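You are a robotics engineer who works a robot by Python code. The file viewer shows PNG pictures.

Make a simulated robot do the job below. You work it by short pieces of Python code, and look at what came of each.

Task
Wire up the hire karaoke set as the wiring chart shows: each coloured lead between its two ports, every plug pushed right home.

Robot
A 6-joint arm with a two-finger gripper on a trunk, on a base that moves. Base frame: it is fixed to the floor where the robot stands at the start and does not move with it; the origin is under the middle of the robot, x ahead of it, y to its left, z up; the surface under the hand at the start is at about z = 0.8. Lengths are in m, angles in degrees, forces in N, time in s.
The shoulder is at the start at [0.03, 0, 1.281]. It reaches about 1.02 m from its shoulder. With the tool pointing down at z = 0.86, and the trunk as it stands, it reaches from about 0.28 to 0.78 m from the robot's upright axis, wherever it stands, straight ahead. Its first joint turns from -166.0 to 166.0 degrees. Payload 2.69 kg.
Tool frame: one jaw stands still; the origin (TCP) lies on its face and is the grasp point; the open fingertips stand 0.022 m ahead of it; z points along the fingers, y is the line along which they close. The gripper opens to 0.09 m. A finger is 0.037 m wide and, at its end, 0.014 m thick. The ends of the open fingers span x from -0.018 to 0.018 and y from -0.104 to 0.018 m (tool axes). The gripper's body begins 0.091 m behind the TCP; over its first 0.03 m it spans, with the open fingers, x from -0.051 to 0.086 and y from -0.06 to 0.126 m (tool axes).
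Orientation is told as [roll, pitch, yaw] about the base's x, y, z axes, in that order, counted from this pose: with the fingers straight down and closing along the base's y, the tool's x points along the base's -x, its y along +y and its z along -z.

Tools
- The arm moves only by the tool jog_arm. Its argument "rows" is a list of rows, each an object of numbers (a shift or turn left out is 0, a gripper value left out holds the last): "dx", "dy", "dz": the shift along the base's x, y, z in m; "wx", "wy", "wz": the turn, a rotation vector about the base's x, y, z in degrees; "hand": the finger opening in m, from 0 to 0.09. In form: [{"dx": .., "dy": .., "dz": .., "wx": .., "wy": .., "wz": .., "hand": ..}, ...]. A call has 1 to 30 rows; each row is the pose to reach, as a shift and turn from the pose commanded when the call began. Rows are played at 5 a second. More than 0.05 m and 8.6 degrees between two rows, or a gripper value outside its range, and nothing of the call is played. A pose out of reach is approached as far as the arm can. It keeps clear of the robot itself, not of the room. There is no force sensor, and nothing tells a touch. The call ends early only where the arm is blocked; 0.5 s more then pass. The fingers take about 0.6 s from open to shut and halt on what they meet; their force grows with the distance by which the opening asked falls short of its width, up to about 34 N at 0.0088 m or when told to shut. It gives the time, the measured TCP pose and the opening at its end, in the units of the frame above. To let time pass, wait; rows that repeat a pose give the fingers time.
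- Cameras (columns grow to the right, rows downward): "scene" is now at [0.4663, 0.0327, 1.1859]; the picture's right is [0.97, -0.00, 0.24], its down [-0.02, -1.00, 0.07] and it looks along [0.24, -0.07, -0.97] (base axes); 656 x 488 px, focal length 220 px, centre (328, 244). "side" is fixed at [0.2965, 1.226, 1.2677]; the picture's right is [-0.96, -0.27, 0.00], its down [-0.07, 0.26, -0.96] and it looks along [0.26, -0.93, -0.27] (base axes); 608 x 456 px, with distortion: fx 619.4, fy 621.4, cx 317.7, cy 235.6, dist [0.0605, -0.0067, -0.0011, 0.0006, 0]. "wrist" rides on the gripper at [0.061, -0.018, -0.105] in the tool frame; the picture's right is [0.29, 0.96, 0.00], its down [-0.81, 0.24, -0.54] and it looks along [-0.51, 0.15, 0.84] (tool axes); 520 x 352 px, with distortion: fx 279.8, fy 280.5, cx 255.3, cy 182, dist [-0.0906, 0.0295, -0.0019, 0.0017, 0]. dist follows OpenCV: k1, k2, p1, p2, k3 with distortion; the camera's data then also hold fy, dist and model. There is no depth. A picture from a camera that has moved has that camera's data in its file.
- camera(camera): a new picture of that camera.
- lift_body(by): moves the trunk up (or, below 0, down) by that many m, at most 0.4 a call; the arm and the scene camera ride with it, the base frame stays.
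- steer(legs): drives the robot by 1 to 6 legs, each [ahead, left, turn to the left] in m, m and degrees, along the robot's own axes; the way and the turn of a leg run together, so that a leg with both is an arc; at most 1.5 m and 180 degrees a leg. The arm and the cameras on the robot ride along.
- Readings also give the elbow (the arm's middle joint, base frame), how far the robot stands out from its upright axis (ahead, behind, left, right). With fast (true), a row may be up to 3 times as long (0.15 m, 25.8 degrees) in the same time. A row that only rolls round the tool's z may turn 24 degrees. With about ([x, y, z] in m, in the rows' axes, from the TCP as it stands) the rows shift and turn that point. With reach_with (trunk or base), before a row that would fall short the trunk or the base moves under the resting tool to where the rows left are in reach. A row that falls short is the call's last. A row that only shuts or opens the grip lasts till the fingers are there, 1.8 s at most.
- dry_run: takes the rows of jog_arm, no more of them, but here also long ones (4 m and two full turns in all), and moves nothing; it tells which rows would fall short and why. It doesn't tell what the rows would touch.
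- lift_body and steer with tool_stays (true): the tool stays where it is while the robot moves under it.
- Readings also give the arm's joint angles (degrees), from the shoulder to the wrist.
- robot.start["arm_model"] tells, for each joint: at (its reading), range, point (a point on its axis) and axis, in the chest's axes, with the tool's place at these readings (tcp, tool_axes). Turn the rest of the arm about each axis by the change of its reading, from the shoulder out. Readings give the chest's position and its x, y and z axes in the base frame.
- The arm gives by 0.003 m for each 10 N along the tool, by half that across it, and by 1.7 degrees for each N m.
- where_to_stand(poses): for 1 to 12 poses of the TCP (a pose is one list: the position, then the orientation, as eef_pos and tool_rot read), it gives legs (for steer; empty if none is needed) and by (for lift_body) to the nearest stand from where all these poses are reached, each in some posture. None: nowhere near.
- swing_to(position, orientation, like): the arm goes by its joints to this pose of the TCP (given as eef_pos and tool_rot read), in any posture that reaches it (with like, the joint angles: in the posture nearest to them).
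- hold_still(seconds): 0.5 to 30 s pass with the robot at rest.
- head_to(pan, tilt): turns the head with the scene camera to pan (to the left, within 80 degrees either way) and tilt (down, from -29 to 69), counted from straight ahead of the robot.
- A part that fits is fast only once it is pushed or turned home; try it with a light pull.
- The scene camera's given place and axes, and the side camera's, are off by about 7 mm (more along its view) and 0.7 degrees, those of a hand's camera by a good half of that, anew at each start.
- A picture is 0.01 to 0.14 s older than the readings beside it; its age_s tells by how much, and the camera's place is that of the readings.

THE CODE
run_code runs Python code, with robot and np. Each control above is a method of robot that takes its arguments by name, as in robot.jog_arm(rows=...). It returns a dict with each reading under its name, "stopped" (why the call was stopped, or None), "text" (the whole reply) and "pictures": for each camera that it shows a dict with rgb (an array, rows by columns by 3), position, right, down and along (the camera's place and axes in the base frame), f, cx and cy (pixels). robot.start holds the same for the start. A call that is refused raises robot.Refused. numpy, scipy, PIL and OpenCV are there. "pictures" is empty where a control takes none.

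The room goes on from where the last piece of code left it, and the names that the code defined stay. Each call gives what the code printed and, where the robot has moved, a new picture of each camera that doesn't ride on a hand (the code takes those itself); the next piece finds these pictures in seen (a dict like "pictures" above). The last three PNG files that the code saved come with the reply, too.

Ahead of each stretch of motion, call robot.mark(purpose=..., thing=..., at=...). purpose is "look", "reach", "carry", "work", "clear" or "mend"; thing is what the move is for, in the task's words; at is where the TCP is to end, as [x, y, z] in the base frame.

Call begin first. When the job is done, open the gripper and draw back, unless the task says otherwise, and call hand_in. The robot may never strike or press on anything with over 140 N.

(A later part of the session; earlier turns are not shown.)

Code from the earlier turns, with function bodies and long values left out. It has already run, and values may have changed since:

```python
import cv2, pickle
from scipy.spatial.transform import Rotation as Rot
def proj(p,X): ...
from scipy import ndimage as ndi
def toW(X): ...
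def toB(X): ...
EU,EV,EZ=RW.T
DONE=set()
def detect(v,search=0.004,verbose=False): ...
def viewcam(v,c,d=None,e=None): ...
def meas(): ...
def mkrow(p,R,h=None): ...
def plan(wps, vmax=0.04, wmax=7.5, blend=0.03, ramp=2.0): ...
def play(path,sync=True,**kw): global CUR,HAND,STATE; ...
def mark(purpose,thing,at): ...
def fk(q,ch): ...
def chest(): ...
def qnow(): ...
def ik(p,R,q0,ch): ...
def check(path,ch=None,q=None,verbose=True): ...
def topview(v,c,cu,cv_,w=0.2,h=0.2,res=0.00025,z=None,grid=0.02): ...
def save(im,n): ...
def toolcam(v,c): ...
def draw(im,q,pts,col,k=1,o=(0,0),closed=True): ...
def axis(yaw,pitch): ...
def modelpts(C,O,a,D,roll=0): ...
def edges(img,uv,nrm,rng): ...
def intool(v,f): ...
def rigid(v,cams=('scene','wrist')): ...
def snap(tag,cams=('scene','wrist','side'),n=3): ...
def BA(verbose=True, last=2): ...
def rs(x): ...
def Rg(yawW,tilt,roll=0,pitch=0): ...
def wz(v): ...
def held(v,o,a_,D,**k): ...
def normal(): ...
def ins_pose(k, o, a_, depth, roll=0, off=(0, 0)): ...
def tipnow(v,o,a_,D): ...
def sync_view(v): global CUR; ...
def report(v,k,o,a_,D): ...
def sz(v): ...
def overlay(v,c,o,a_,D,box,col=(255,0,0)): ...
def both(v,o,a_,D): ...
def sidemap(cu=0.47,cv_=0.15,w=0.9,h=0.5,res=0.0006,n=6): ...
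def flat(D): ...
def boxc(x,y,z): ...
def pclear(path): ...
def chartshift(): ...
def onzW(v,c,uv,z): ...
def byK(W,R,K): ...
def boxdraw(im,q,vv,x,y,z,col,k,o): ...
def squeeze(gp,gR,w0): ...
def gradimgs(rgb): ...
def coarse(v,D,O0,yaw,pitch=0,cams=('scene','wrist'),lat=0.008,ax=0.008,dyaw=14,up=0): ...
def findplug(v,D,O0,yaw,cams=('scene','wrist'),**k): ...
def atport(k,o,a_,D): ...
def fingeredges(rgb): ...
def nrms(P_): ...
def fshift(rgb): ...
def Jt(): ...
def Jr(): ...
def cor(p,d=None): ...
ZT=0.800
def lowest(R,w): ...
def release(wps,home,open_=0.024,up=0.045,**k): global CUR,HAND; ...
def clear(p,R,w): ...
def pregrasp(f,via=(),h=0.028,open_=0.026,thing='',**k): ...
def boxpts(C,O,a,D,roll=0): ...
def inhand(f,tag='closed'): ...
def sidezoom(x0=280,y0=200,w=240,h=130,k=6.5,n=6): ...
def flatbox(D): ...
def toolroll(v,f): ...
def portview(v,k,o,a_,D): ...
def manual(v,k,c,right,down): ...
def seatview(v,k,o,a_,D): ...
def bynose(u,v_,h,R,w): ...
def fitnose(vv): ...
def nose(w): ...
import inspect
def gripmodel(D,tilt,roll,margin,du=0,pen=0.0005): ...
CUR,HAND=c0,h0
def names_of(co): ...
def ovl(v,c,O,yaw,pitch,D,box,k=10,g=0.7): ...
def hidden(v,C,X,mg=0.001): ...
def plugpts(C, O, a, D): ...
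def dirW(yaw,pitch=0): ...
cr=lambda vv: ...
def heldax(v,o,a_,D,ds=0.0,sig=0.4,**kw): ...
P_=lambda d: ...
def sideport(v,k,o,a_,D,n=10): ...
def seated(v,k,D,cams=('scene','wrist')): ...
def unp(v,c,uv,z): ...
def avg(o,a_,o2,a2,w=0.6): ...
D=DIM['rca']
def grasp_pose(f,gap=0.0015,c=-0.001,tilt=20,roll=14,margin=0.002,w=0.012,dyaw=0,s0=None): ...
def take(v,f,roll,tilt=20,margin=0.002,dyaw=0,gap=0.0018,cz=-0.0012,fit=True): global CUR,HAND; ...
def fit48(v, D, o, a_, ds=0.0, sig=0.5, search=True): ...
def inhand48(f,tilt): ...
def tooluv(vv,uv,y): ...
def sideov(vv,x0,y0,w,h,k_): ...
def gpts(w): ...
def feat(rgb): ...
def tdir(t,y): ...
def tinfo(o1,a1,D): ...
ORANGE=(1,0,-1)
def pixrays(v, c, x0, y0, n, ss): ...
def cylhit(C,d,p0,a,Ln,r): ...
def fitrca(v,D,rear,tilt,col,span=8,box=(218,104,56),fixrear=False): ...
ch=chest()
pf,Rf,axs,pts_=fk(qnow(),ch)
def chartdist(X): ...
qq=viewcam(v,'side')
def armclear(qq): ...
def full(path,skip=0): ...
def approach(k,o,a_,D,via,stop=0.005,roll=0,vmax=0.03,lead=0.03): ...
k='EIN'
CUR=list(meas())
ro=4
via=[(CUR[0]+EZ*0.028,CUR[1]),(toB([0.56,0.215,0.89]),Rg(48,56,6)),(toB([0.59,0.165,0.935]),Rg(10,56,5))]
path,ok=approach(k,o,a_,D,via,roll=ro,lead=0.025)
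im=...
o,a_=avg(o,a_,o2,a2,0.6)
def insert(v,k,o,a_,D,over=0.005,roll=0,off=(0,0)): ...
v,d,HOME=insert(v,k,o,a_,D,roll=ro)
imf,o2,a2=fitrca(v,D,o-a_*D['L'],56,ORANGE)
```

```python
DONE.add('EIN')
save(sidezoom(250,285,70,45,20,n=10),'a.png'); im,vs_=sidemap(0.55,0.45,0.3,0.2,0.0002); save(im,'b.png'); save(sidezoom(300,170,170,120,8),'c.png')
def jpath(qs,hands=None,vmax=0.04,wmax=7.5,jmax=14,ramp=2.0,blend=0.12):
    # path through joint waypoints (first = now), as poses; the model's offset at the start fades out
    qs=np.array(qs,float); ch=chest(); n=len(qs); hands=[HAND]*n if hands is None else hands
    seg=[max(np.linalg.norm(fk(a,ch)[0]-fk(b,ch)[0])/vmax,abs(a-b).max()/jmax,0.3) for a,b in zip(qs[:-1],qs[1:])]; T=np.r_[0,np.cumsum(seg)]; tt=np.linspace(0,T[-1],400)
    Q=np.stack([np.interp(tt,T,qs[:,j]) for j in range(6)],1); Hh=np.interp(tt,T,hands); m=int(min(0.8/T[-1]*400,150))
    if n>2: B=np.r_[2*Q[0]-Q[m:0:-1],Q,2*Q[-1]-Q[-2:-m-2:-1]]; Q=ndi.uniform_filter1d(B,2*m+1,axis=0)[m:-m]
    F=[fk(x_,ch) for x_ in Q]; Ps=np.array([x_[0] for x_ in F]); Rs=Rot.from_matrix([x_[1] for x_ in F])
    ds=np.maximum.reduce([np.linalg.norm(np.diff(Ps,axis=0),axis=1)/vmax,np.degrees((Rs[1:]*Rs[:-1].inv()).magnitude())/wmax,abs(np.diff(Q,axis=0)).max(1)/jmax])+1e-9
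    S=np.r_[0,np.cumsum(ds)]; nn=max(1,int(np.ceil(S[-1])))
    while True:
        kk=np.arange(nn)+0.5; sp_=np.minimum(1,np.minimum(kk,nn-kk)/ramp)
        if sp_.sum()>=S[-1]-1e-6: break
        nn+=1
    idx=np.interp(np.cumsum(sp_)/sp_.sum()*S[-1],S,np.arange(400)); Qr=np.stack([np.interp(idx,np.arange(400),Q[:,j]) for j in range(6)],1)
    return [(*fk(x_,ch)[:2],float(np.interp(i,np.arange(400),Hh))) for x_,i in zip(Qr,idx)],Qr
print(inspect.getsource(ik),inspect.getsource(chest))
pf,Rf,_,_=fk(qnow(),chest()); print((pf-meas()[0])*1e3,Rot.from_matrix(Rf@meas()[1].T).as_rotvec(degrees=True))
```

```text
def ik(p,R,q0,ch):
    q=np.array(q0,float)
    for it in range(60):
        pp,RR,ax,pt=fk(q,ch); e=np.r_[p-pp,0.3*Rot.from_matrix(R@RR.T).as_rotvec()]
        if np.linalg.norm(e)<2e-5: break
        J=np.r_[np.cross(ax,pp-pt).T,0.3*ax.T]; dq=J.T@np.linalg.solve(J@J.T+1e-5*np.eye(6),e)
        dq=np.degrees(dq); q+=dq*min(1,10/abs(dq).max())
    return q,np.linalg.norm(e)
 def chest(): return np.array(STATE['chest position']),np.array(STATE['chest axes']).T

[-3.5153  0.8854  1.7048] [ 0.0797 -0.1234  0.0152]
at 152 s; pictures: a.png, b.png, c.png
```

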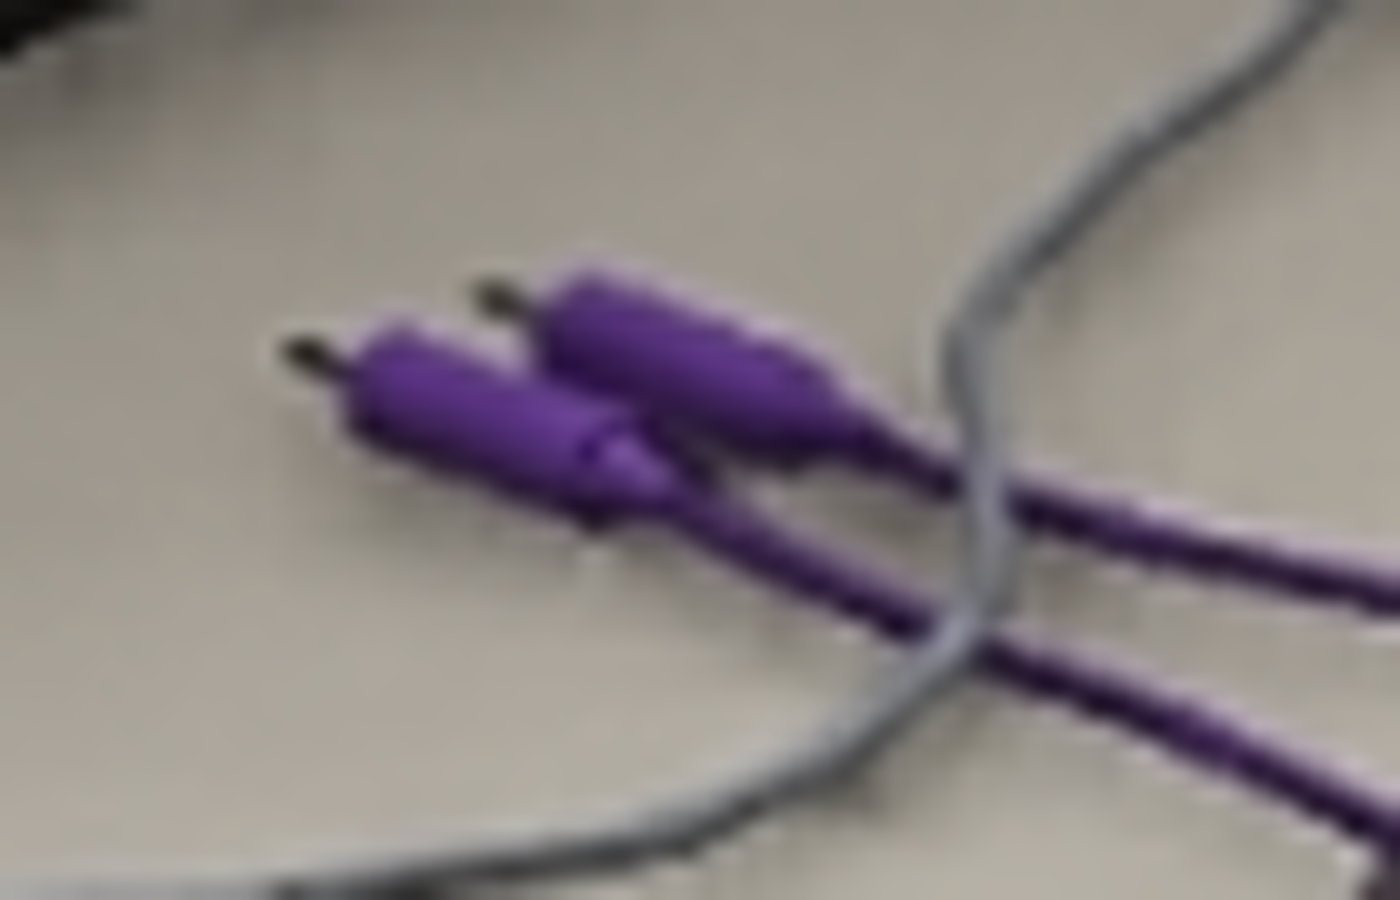

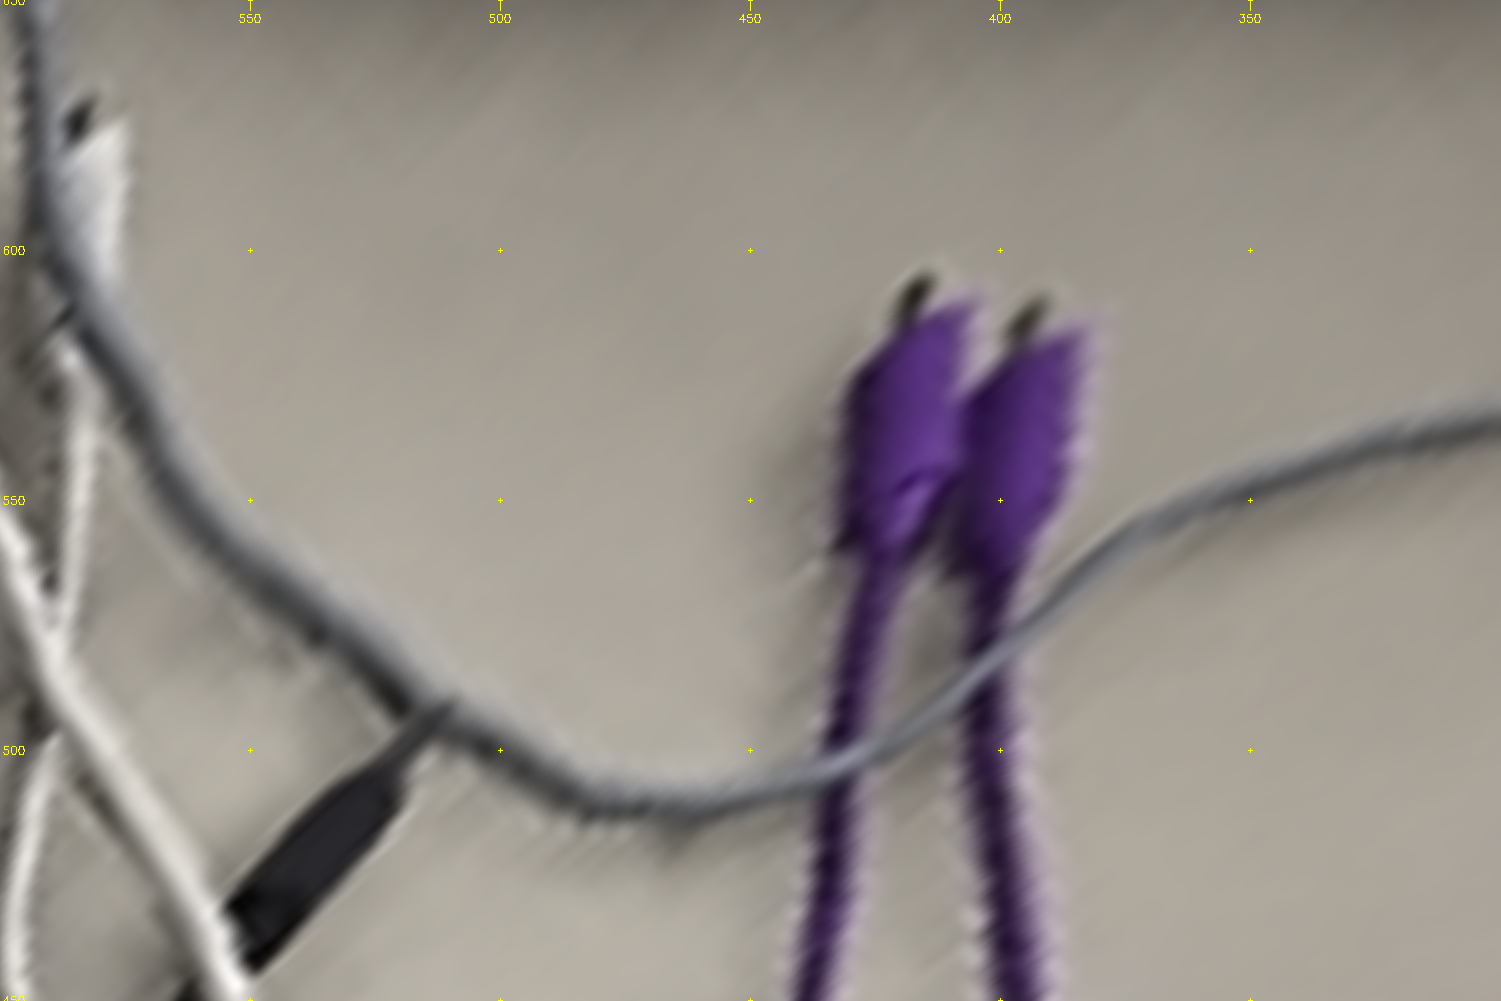

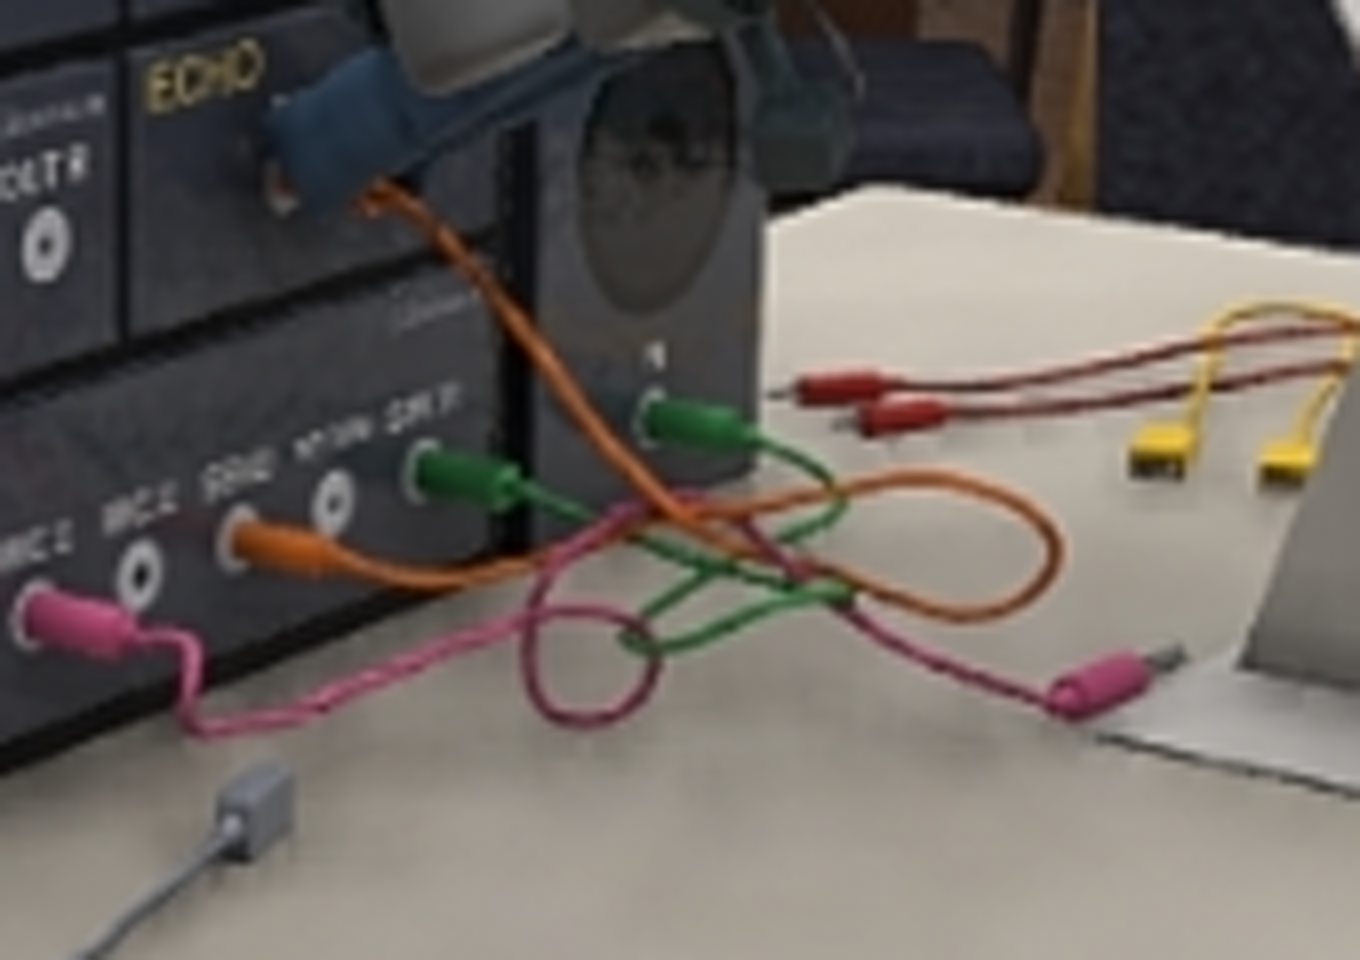

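```python
def rows_of(path):
    return [mkrow(p,R) for p,R,h in path]
def iks(p,R,seed):
    qq,e_=ik(p,R,np.array(seed,float),chest()); assert e_<1e-3,e_; return qq
def relrows(home,open_,back=0.028):
    p0,Rr=home; y=Rr[:,1]; z=Rr[:,2]; n=normal(); p1=p0+y*0.002-n*0.002; dd=(-z*0.6+EZ*0.4)*back
    return [(p0-n*0.0005,Rr,HAND),(p0-n*0.0005,Rr,open_),(p1,Rr,open_),(p1+dd*0.35,Rr,open_),(p1+dd,Rr,open_)]
fP=dict(O=np.array([0.578,0.396,ZT+0.00575]),yaw=-7,pitch=0,D=D)
gp,gR=grasp_pose(fP,tilt=56,roll=7.5,margin=0.0,w=0.02,gap=0.001)
pre=relrows(HOME,0.02); qa=iks(pre[-1][0],pre[-1][1],qnow()); qc=iks(gp+EZ*0.024+EU*0.004,gR,[0,30,120,45,-40,-45]); qb=iks(gp+EZ*0.06-EV*0.025,gR,qc)
print(qa.round(),qb.round(),qc.round())
jp,Qr=jpath([qa,qb,qc],hands=[0.02]*3); path=pre+jp
print(np.c_[np.array([toW(r_[0]) for r_ in jp]).round(3),Qr.round()]); pclear(path[3:]); print(np.array([armclear(x_) for x_ in Qr]).min(0))
r_=robot.dry_run(rows=rows_of(path)); print(r_['text'])
```

```text
[  43.   16.  119.  108.   22. -120.] [ -6.  21. 135.  44. -37. -11.] [ -9.  28. 133.  44. -41.  -7.]
[[   0.633    0.076    0.989   42.      16.     119.     107.      21.    -118.   ]
 [   0.627    0.096    0.97    39.      16.     120.     104.      18.    -113.   ]
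 [   0.617    0.123    0.945   35.      16.     121.      99.      14.    -104.   ]
 [   0.606    0.149    0.922   31.      17.     123.      93.       8.     -94.   ]
 [   0.593    0.177    0.9     26.      18.     124.      86.       2.     -83.   ]
 [   0.581    0.205    0.884   20.      18.     126.      79.      -5.     -70.   ]
 [   0.572    0.234    0.875   14.      19.     128.      71.     -12.     -57.   ]
 [   0.567    0.266    0.873    8.      20.     130.      63.     -19.     -44.   ]
 [   0.563    0.303    0.876    3.      20.     132.      56.     -26.     -31.   ]
 [   0.558    0.34     0.881   -2.      21.     134.      49.     -32.     -20.   ]
 [   0.554    0.376    0.878   -6.      23.     134.      45.     -37.     -11.   ]
 [   0.555    0.397    0.86    -9.      26.     133.      44.     -40.      -8.   ]
 [   0.555    0.402    0.852   -9.      28.     133.      44.     -41.      -7.   ]]
  clear of panel, chart (mm) [ 7 41] at rows [0 0] of 15
[ 58 175]
every row is in reach
at 152 s; pictures: scene, side
```

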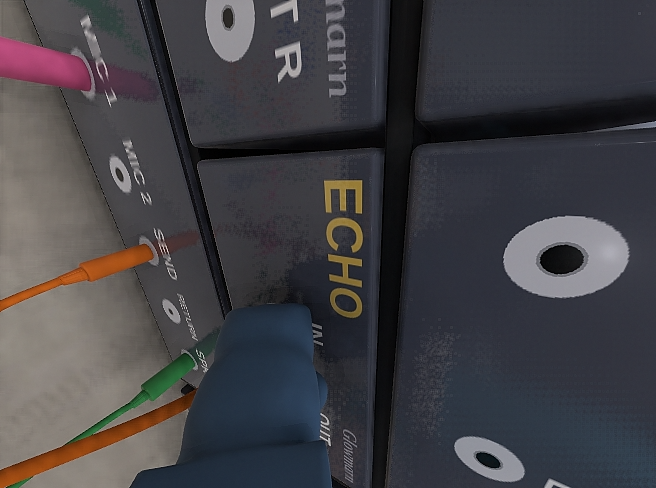

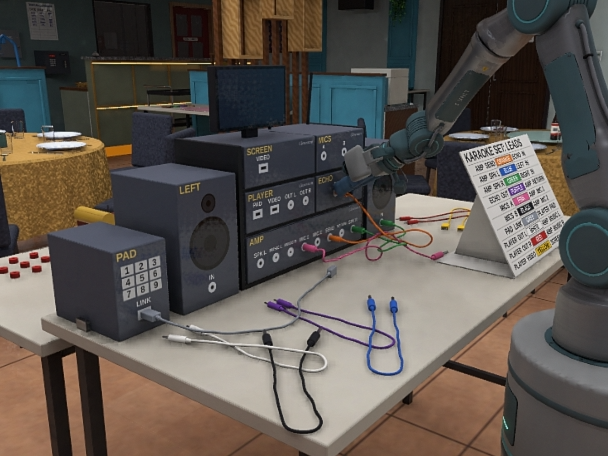

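```python
pre=relrows(HOME,0.02,back=0.034); qa=iks(pre[-1][0],pre[-1][1],qnow())
qa2=iks(toB([0.612,0.125,1.0]),Rg(0,56,4),qa); print(qa2.round())
jp,Qr=jpath([qa,qa2,qb,qc],hands=[0.02]*4); path=pre+jp
print(np.c_[np.array([toW(r_[0]) for r_ in jp]).round(3),Qr.round()]); c=pclear(path[3:]); txt=robot.dry_run(rows=rows_of(path))['text']; print(txt)
if 'every row' in txt and c.min()>2:
    mark("clear","orange plug in ECHO IN",pre[-1][0]); play(pre[:3],sync=False); mark("reach","purple lead's first plug",gp); play(pre[3:]+jp+[jp[-1]])
    v=snap('pupre'); detect(v,0.003); BA(False)
    f=findplug(v,D,fP['O'],-7,lat=0.005,ax=0.006,dyaw=8); save(np.hstack([f['im'],wz(v)]),'a.png')
    save(np.hstack([topview(v,'scene',0.55,0.40,0.12,0.12,0.00015),topview(v,'wrist',0.55,0.40,0.12,0.12,0.00015)]),'b.png'); save(sidezoom(300,170,170,120,8),'c.png')
```

```text
[  35.   10.  126.  128.   17. -134.]
[[   0.629    0.079    1.001   42.      14.     120.     111.      21.    -121.   ]
 [   0.621    0.107    1.001   38.      12.     123.     121.      19.    -128.   ]
 [   0.607    0.139    0.983   34.      11.     126.     124.      15.    -128.   ]
 [   0.594    0.165    0.955   30.      12.     127.     118.      10.    -119.   ]
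 [   0.579    0.189    0.927   26.      13.     128.     109.       5.    -106.   ]
 [   0.563    0.21     0.902   21.      14.     129.     100.      -1.     -93.   ]
 [   0.553    0.228    0.886   17.      15.     130.      90.      -7.     -79.   ]
 [   0.548    0.246    0.876   12.      17.     131.      81.     -13.     -65.   ]
 [   0.548    0.268    0.873    7.      18.     132.      71.     -19.     -51.   ]
 [   0.55     0.297    0.875    3.      19.     133.      61.     -26.     -37.   ]
 [   0.553    0.335    0.881   -2.      20.     134.      52.     -32.     -23.   ]
 [   0.553    0.374    0.879   -6.      23.     134.      45.     -37.     -12.   ]
 [   0.554    0.397    0.86    -9.      26.     133.      44.     -40.      -8.   ]
 [   0.555    0.402    0.852   -9.      28.     133.      44.     -41.      -7.   ]]
  clear of panel, chart (mm) [ 8 41] at rows [0 0] of 16
every row is in reach
t 152.8 W [0.6481 0.069  0.974 ] err mm [ 0.1 -1.5 -0.6] deg [ 0.3 -0.1  0. ] width 0.0196 j [42.3, 18.5, 0.0, 118.3, 114.1, 23.1, -125.8]
t 157.3 W [0.5533 0.4045 0.8483] err mm [-1.7  2.1 -3.7] deg [ 0.1  0.4 -0. ] width 0.0196 j [-9.5, 27.5, 0.0, 133.4, 43.7, -41.2, -6.6]
plug [573.15 398.17 805.87  -5.1    0.05   0.  ] sd [0.12 0.06 0.07 0.15 0.21 0.01] n [22, 43] inl 57 / 65
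at 157 s; pictures: scene, side, a.png, b.png, c.png
```

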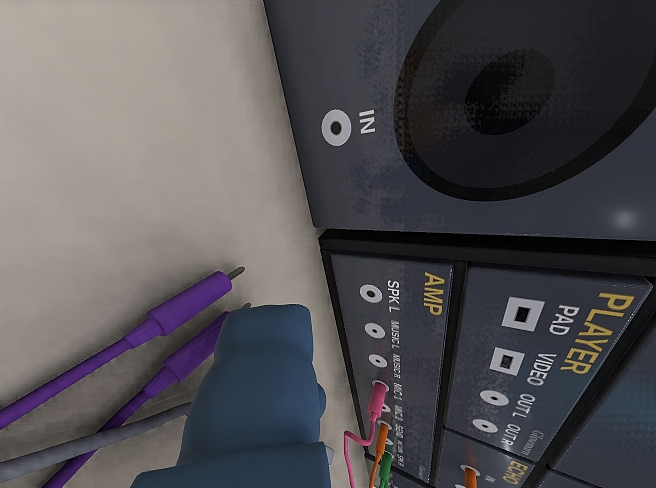

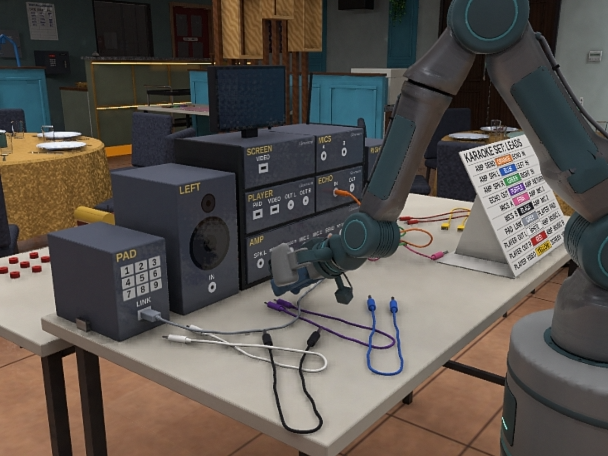

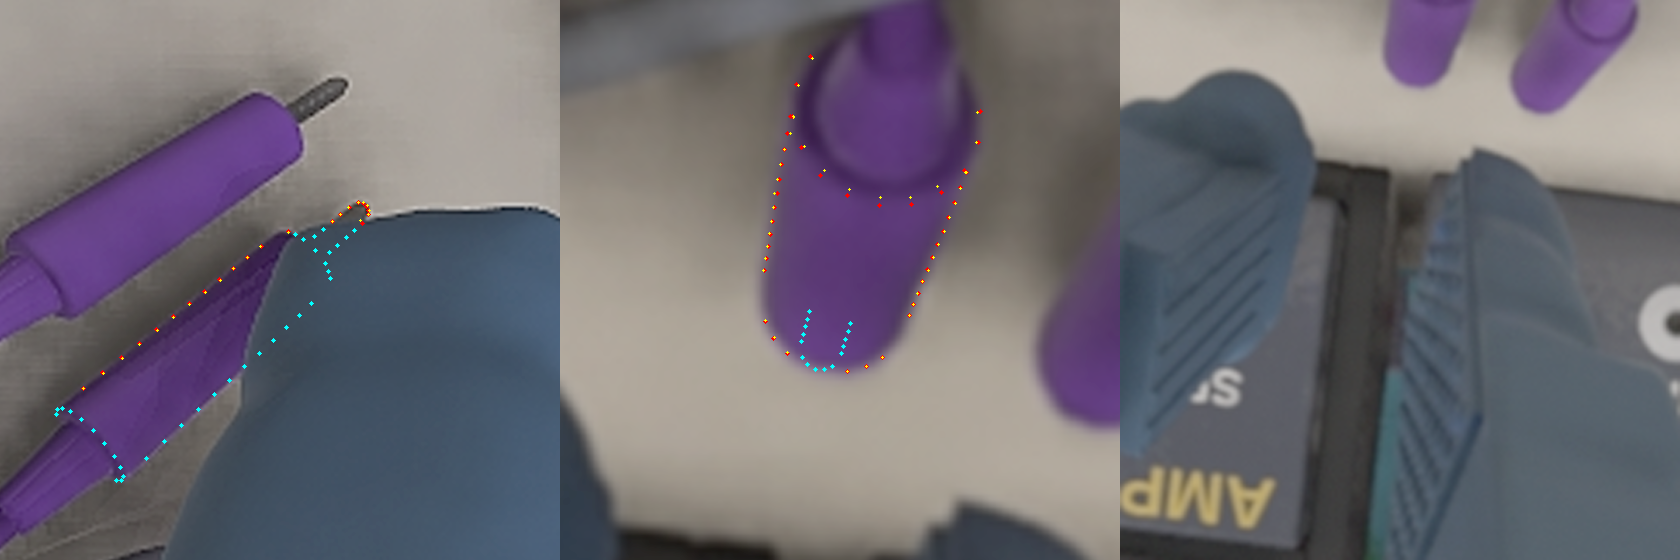

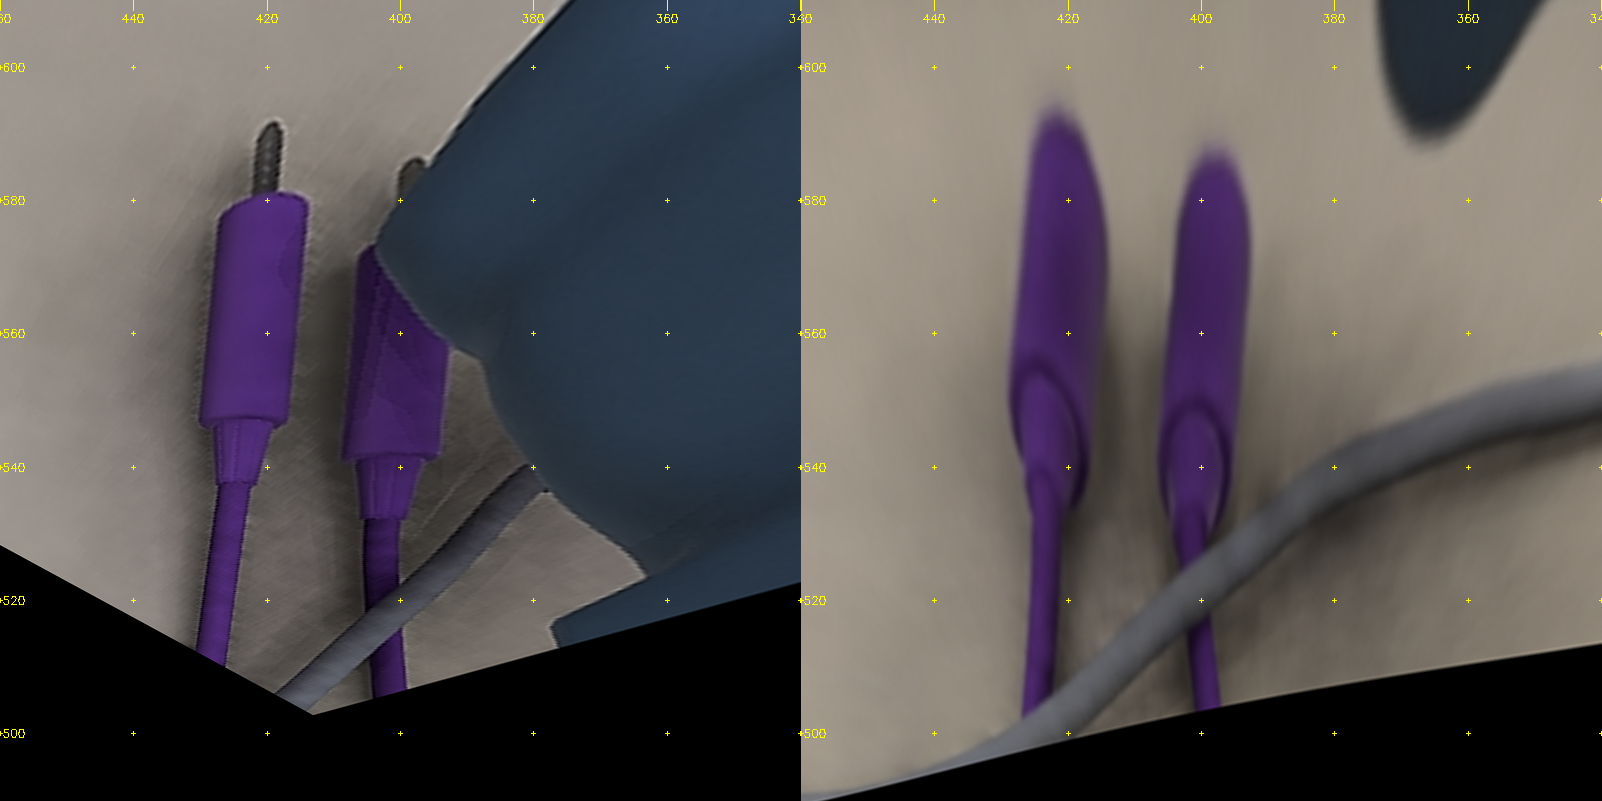

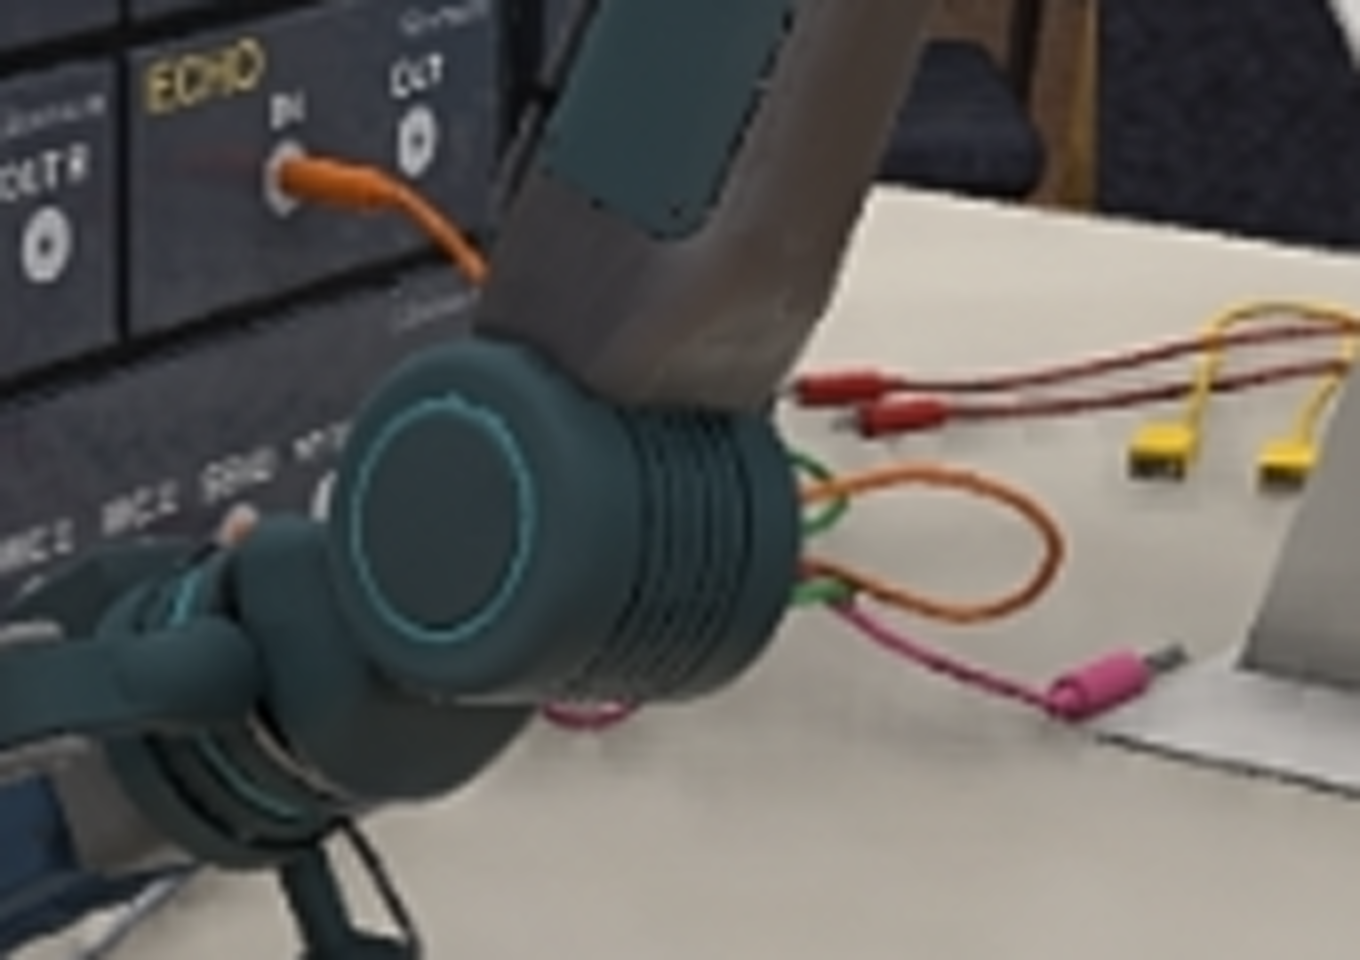

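```python
def take(v,f,roll,tilt=20,margin=0.002,dyaw=0,gap=0.0018,cz=-0.0012,slide=0.0,col=None):
    global CUR,HAND
    D=f['D']; wd=D['W'] if 'W' in D else 2*D['R']; wf=wd-(0.0015 if 'W' in D else 0.004); w1=wd+0.005+max(0,-np.sin(np.radians(dyaw)))*0.016; w0=wd+0.001
    sync_view(v); kw=dict(roll=roll,tilt=tilt,margin=margin,dyaw=dyaw)
    if HAND-w1<0.003: w1=HAND
    p1,R=grasp_pose(f,gap=gap,c=0.0015 if not slide else 0.0008,w=w1,**kw); p2,_=grasp_pose(f,gap=0.0003,c=cz,w=wf,**kw); fw=axis(f['yaw']+dyaw,0)*slide
    hh=min(0.013,max(0.004,CUR[0][2]-p1[2]-0.004))
    path=plan([(p1+fw+EZ*hh,R,w1),(p1+fw,R,w1)],vmax=0.02,ramp=1.5,blend=0.004)
    if slide: path+=[(p1+fw*s_,R,w1) for s_ in(1,0.6,0.2,0)]
    pclear(path); play(path,sync=True); mid=[]
    if w1-w0>0.008: wm=(w1+w0)/2; pm=grasp_pose(f,gap=gap*0.7,c=0.0005,w=wm,**kw)[0]; mid=[(pm,R,wm),(pm,R,wm)]
    else: pm=p1
    play(mid+[((pm+p2)/2,R,w0),(p2,R,w0)]+squeeze(p2,R,w0)[1:],sync=False)
    if tilt<40 or col is None: return inhand(f)
    v=snap('closed',n=5); rear=(toB(f['O'])-axis(f['yaw'],0)*D['L']-v['pos'])@v['R']; print('  rear by the earlier look',(rear*1e3).round(1)); rear[1]=-0.0046
    imf,o,a_=fitrca(v,D,rear,tilt,col); save(np.hstack([imf,sz(v),wz(v)]),'a.png'); return v,None,o,a_
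PURPLE=(0.5,-1,0.5)
v,f2,o,a_=take(v,f,roll=7.5,tilt=56,margin=0.0007,gap=0.001,slide=0.011,col=PURPLE)
```

```text
clear of panel, chart (mm) [ 90 368] at rows [1 1] of 7
t 159.1 W [0.5471 0.4027 0.8312] err mm [ 1.8 -1.   2.3] deg [ 0.3 -0.1 -0.2] width 0.0166 j [-9.1, 29.9, 0.0, 135.2, 37.8, -44.2, -1.4]
t 160.5 W [0.5463 0.4025 0.8246] err mm [ 1.1 -1.  -0. ] deg [-0.3  0.1  0.3] width 0.009 j [-9.1, 30.6, 0.0, 135.2, 37.2, -44.5, -1.5]
  rear by the earlier look [18.  -4.1  6.9]
   o [-0.4 -7.1 33. ] tilt 55.8 yaw -4.2 tip [-8.  -8.1 44.1] rear [17.6 -4.8  6.6]
   rms 4.6 of 13.8
at 161 s; pictures: scene, side, a.png
```

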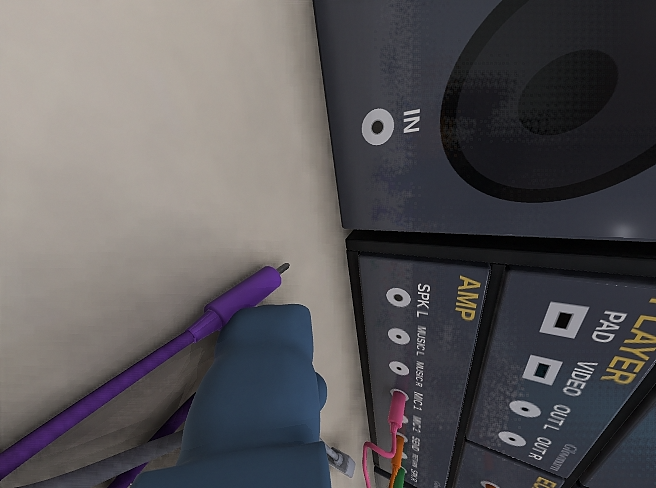

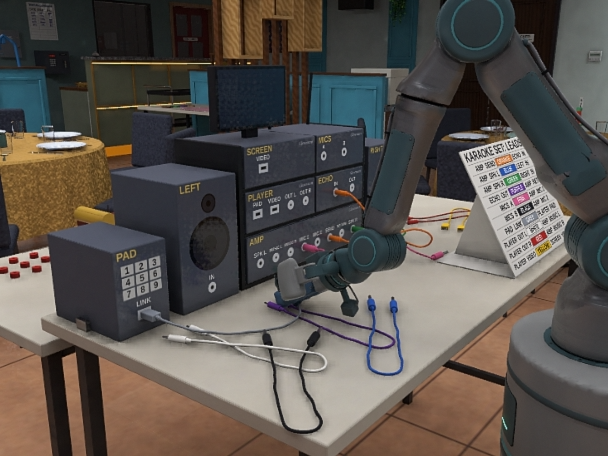

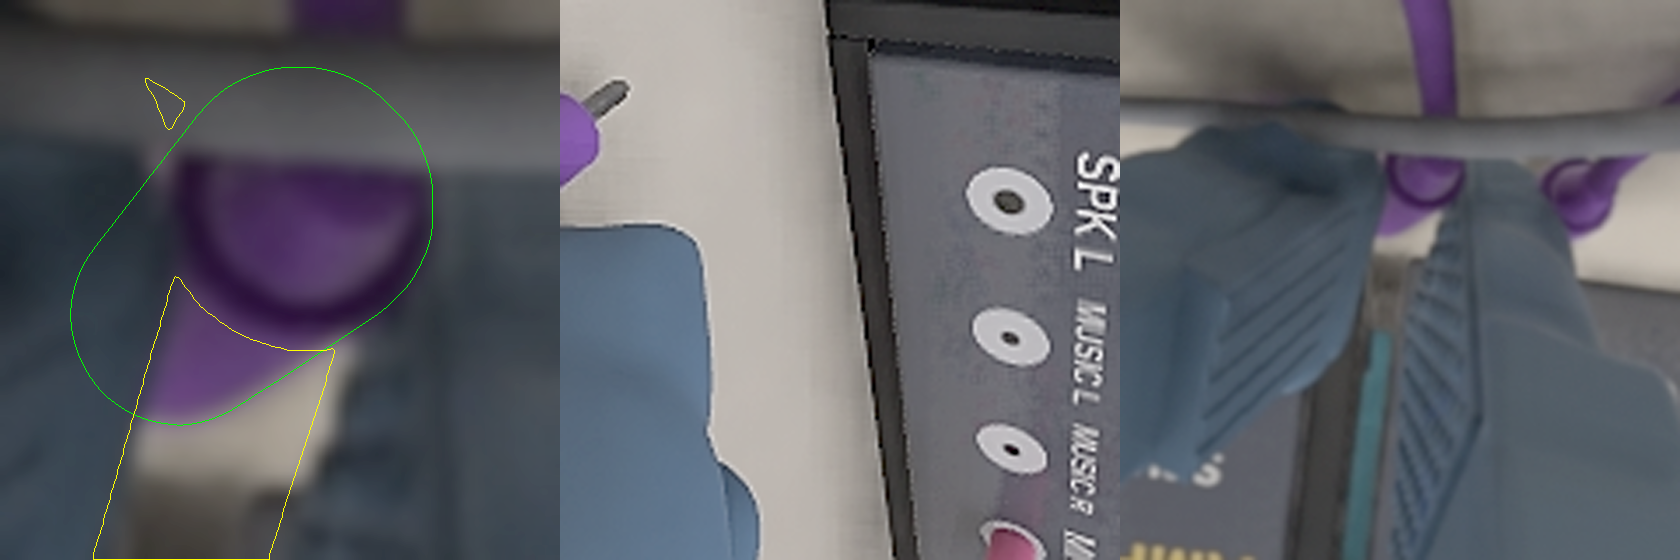

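```python
k='RET'; CUR=list(meas()); ro=-8
pp,pR=ins_pose(k,o,a_,D['l']+0.005,ro); print(toW(pp))
wps=[(CUR[0]+EZ*0.025-EV*0.006,CUR[1]),(toB([0.53,0.31,0.868]),Rg(0,56,3)),(toB([0.55,0.22,0.89]),Rg(3,56,-4)),(toB([0.615,0.14,0.903]),pR),(pp-EU*0.006+EZ*0.03+EV*0.004,pR),(pp-EU*0.004+EZ*0.004,pR)]
path=plan(wps,vmax=0.028,blend=0.015); path+=[(pp-EU*0.001,pR,HAND),(pp,pR,HAND),(pp,pR,HAND)]
if full(path):
    mark("carry","purple lead's first plug to AMP RETURN",ins_pose(k,o,a_,0,ro)[0]); play(path)
    v=atport(k,o,a_,D); imf,o2,a2=fitrca(v,D,o-a_*D['L'],56,PURPLE); report(v,k,o2,a2,D)
    save(np.hstack([imf,sideport(v,k,o2,a2,D),wz(v)]),'a.png'); im,vs_=sidemap(); save(im,'c.png'); save(sidezoom(300,170,170,120,8),'b.png')
```

```text
[0.6316 0.0447 0.8651]
OK rows 21 err 0.0000 min [ -9.  17. 123. -36. -44.  -5.] max [ 44.  31. 144.  37. -28.  11.] step [4. 3. 3. 6. 2. 4.]
  clear of panel, chart (mm) [19 30] at rows [19 17] of 21
  arm clear of chart, cabinets [ 31 188] at [18 20]
t 165.4 W [0.6312 0.0445 0.8649] err mm [-0.3 -0.2 -0.2] deg [ 0.3 -0.3 -0.3] width 0.009 j [43.6, 29.3, 0.0, 124.1, -33.6, -32.1, 8.0]
  rings [('scene', 'MIC2'), ('scene', 'RET'), ('scene', 'EOUT'), ('wrist', 'MUSL'), ('wrist', 'MIC2'), ('wrist', 'EOUT')]
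  tip-port mm u -5.6 v -0.3 z -0.1 | shoulder gap 19.1 | yaw -0.4 pitch 0.3
   o [-0.  -7.  33.3] tilt 56.5 yaw -4.1 tip [-7.5 -8.  44.5] rear [17.6 -4.7  6.7]
   rms 3.5 of 10.0
  tip-port mm u -5.6 v -0.3 z -0.7 | shoulder gap 19.1 | yaw -0.4 pitch -0.4
at 165 s; pictures: scene, side, a.png, c.png, b.png
```

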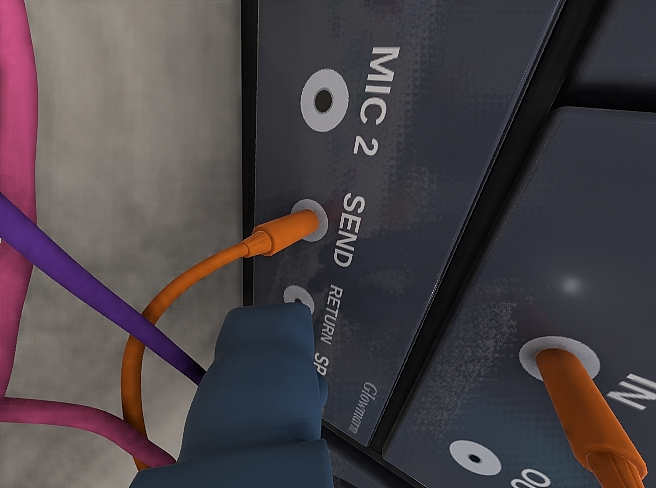

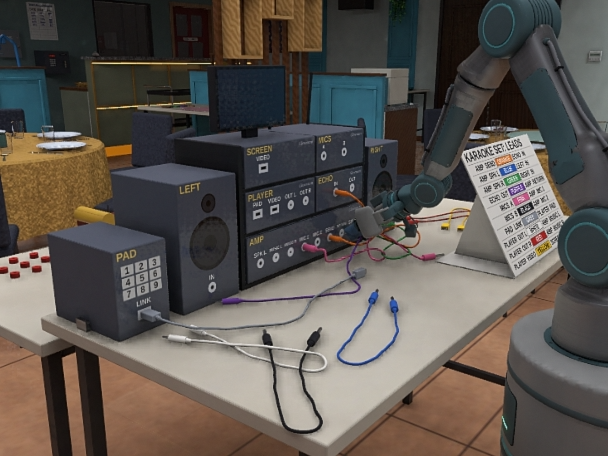

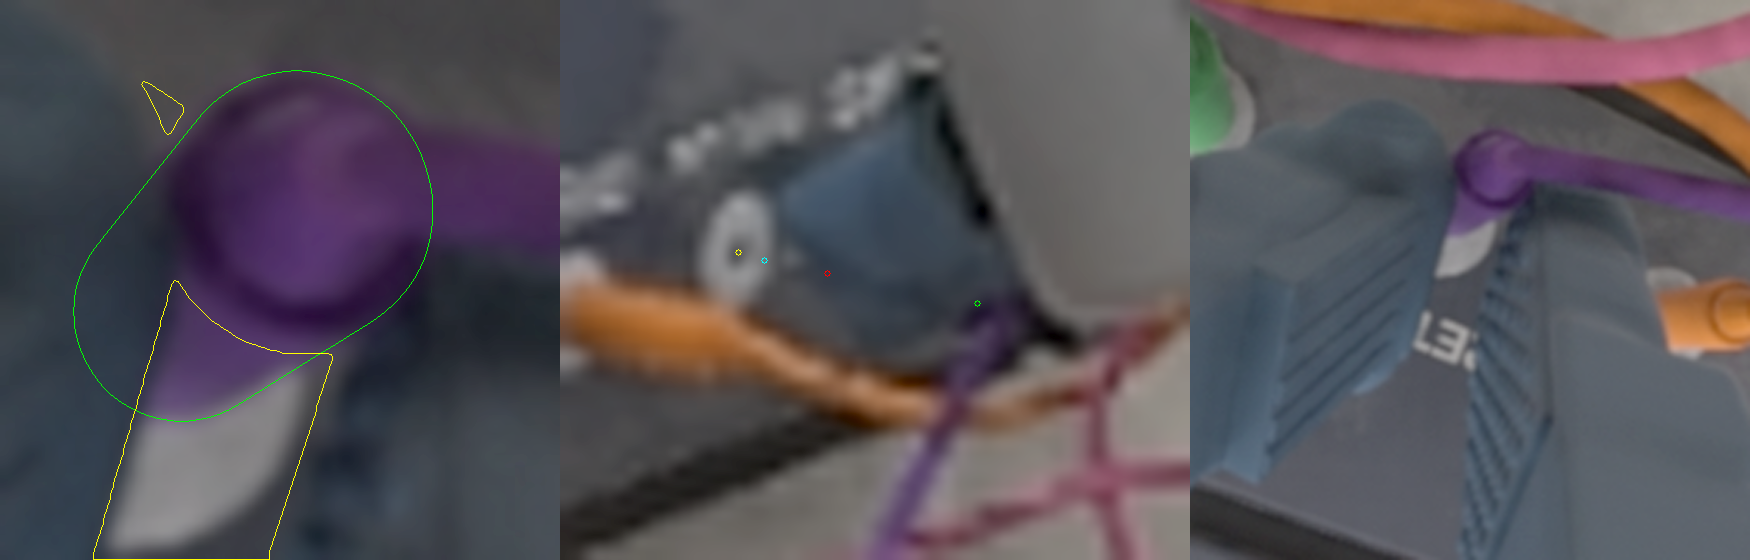

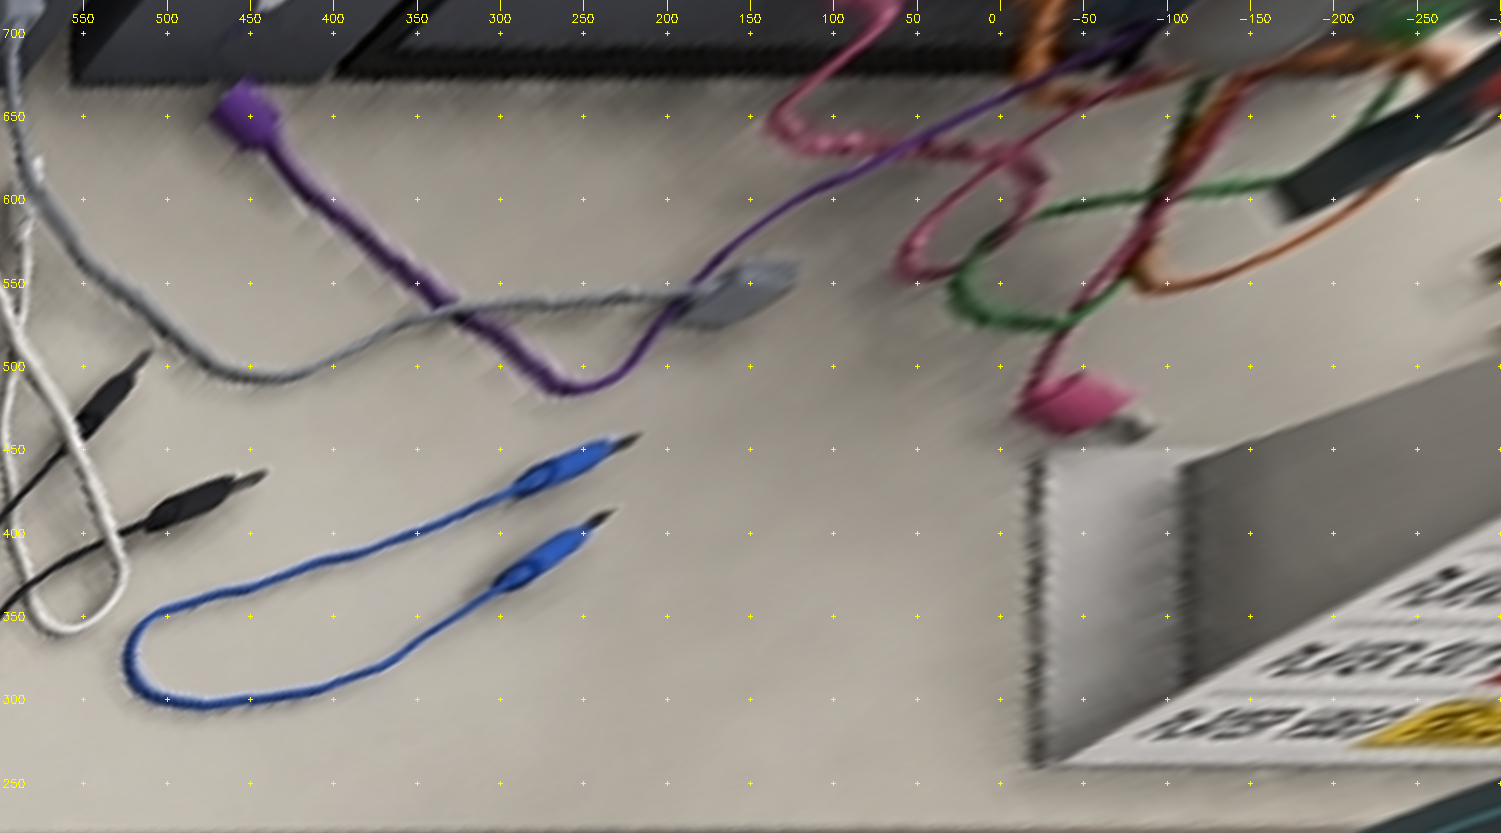

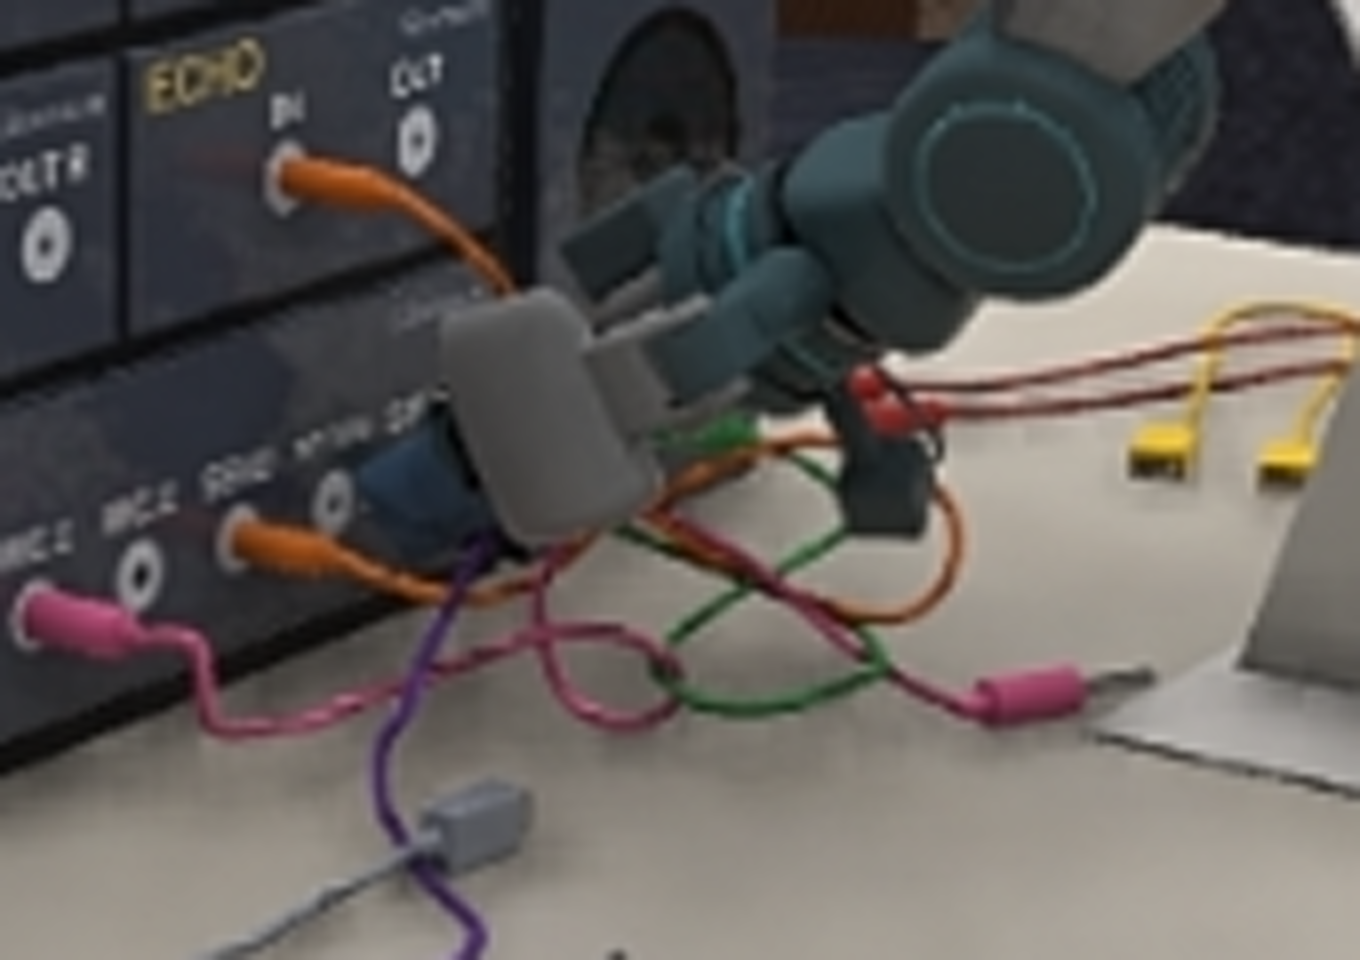

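```python
g=seated(v,'EIN',dict(D,l=0.0001,r=0.00005),cams=('scene',)); g2=seated(v,'SEND',dict(D,l=0.0001,r=0.00005),cams=('scene',)); save(np.hstack([g['im'],g2['im']]),'b.png')
o,a_=avg(o,a_,o2,a2,0.6)
mark("work","purple plug into AMP RETURN",ins_pose(k,o,a_,0,ro)[0])
v,d,HOME=insert(v,k,o,a_,D,roll=ro); print(clear(v['pos']+v['e'][:3],v['R'],0.008))
imf,o2,a2=fitrca(v,D,o-a_*D['L'],56,PURPLE); report(v,k,o2,a2,D)
save(np.hstack([imf,sideport(v,k,o2,a2,D),wz(v)]),'a.png'); im,vs_=sidemap(0.6,0.42,0.3,0.2,0.0002); save(im,'c.png')
```

```text
EIN gap mm 2.4 +- 0.2 off [ 1.  -1.2] yaw -0.6 pitch 3.5
SEND gap mm 2.1 +- 0.3 off [0.5 0.7] yaw -0.8 pitch -2.1
t 167.2 W [0.6512 0.045  0.8646] err mm [-3.8  0.1 -0.6] deg [0.  0.8 0. ] width 0.0085 j [42.6, 30.8, 0.0, 120.4, -35.1, -29.4, 10.0]
  tip-port mm u 13.5 v 0.4 z -0.8 | shoulder gap -0.0 | yaw 0.1 pitch -0.8
(0, 30)
   o [-0.4 -6.  33.1] tilt 55.1 yaw -2.8 tip [-8.1 -6.6 44.1] rear [17.9 -4.4  6.8]
   rms 4.1 of 9.4
  tip-port mm u 13.5 v 1.8 z -0.5 | shoulder gap -0.0 | yaw 1.5 pitch 0.0
at 167 s; pictures: scene, side, b.png, a.png, c.png
```

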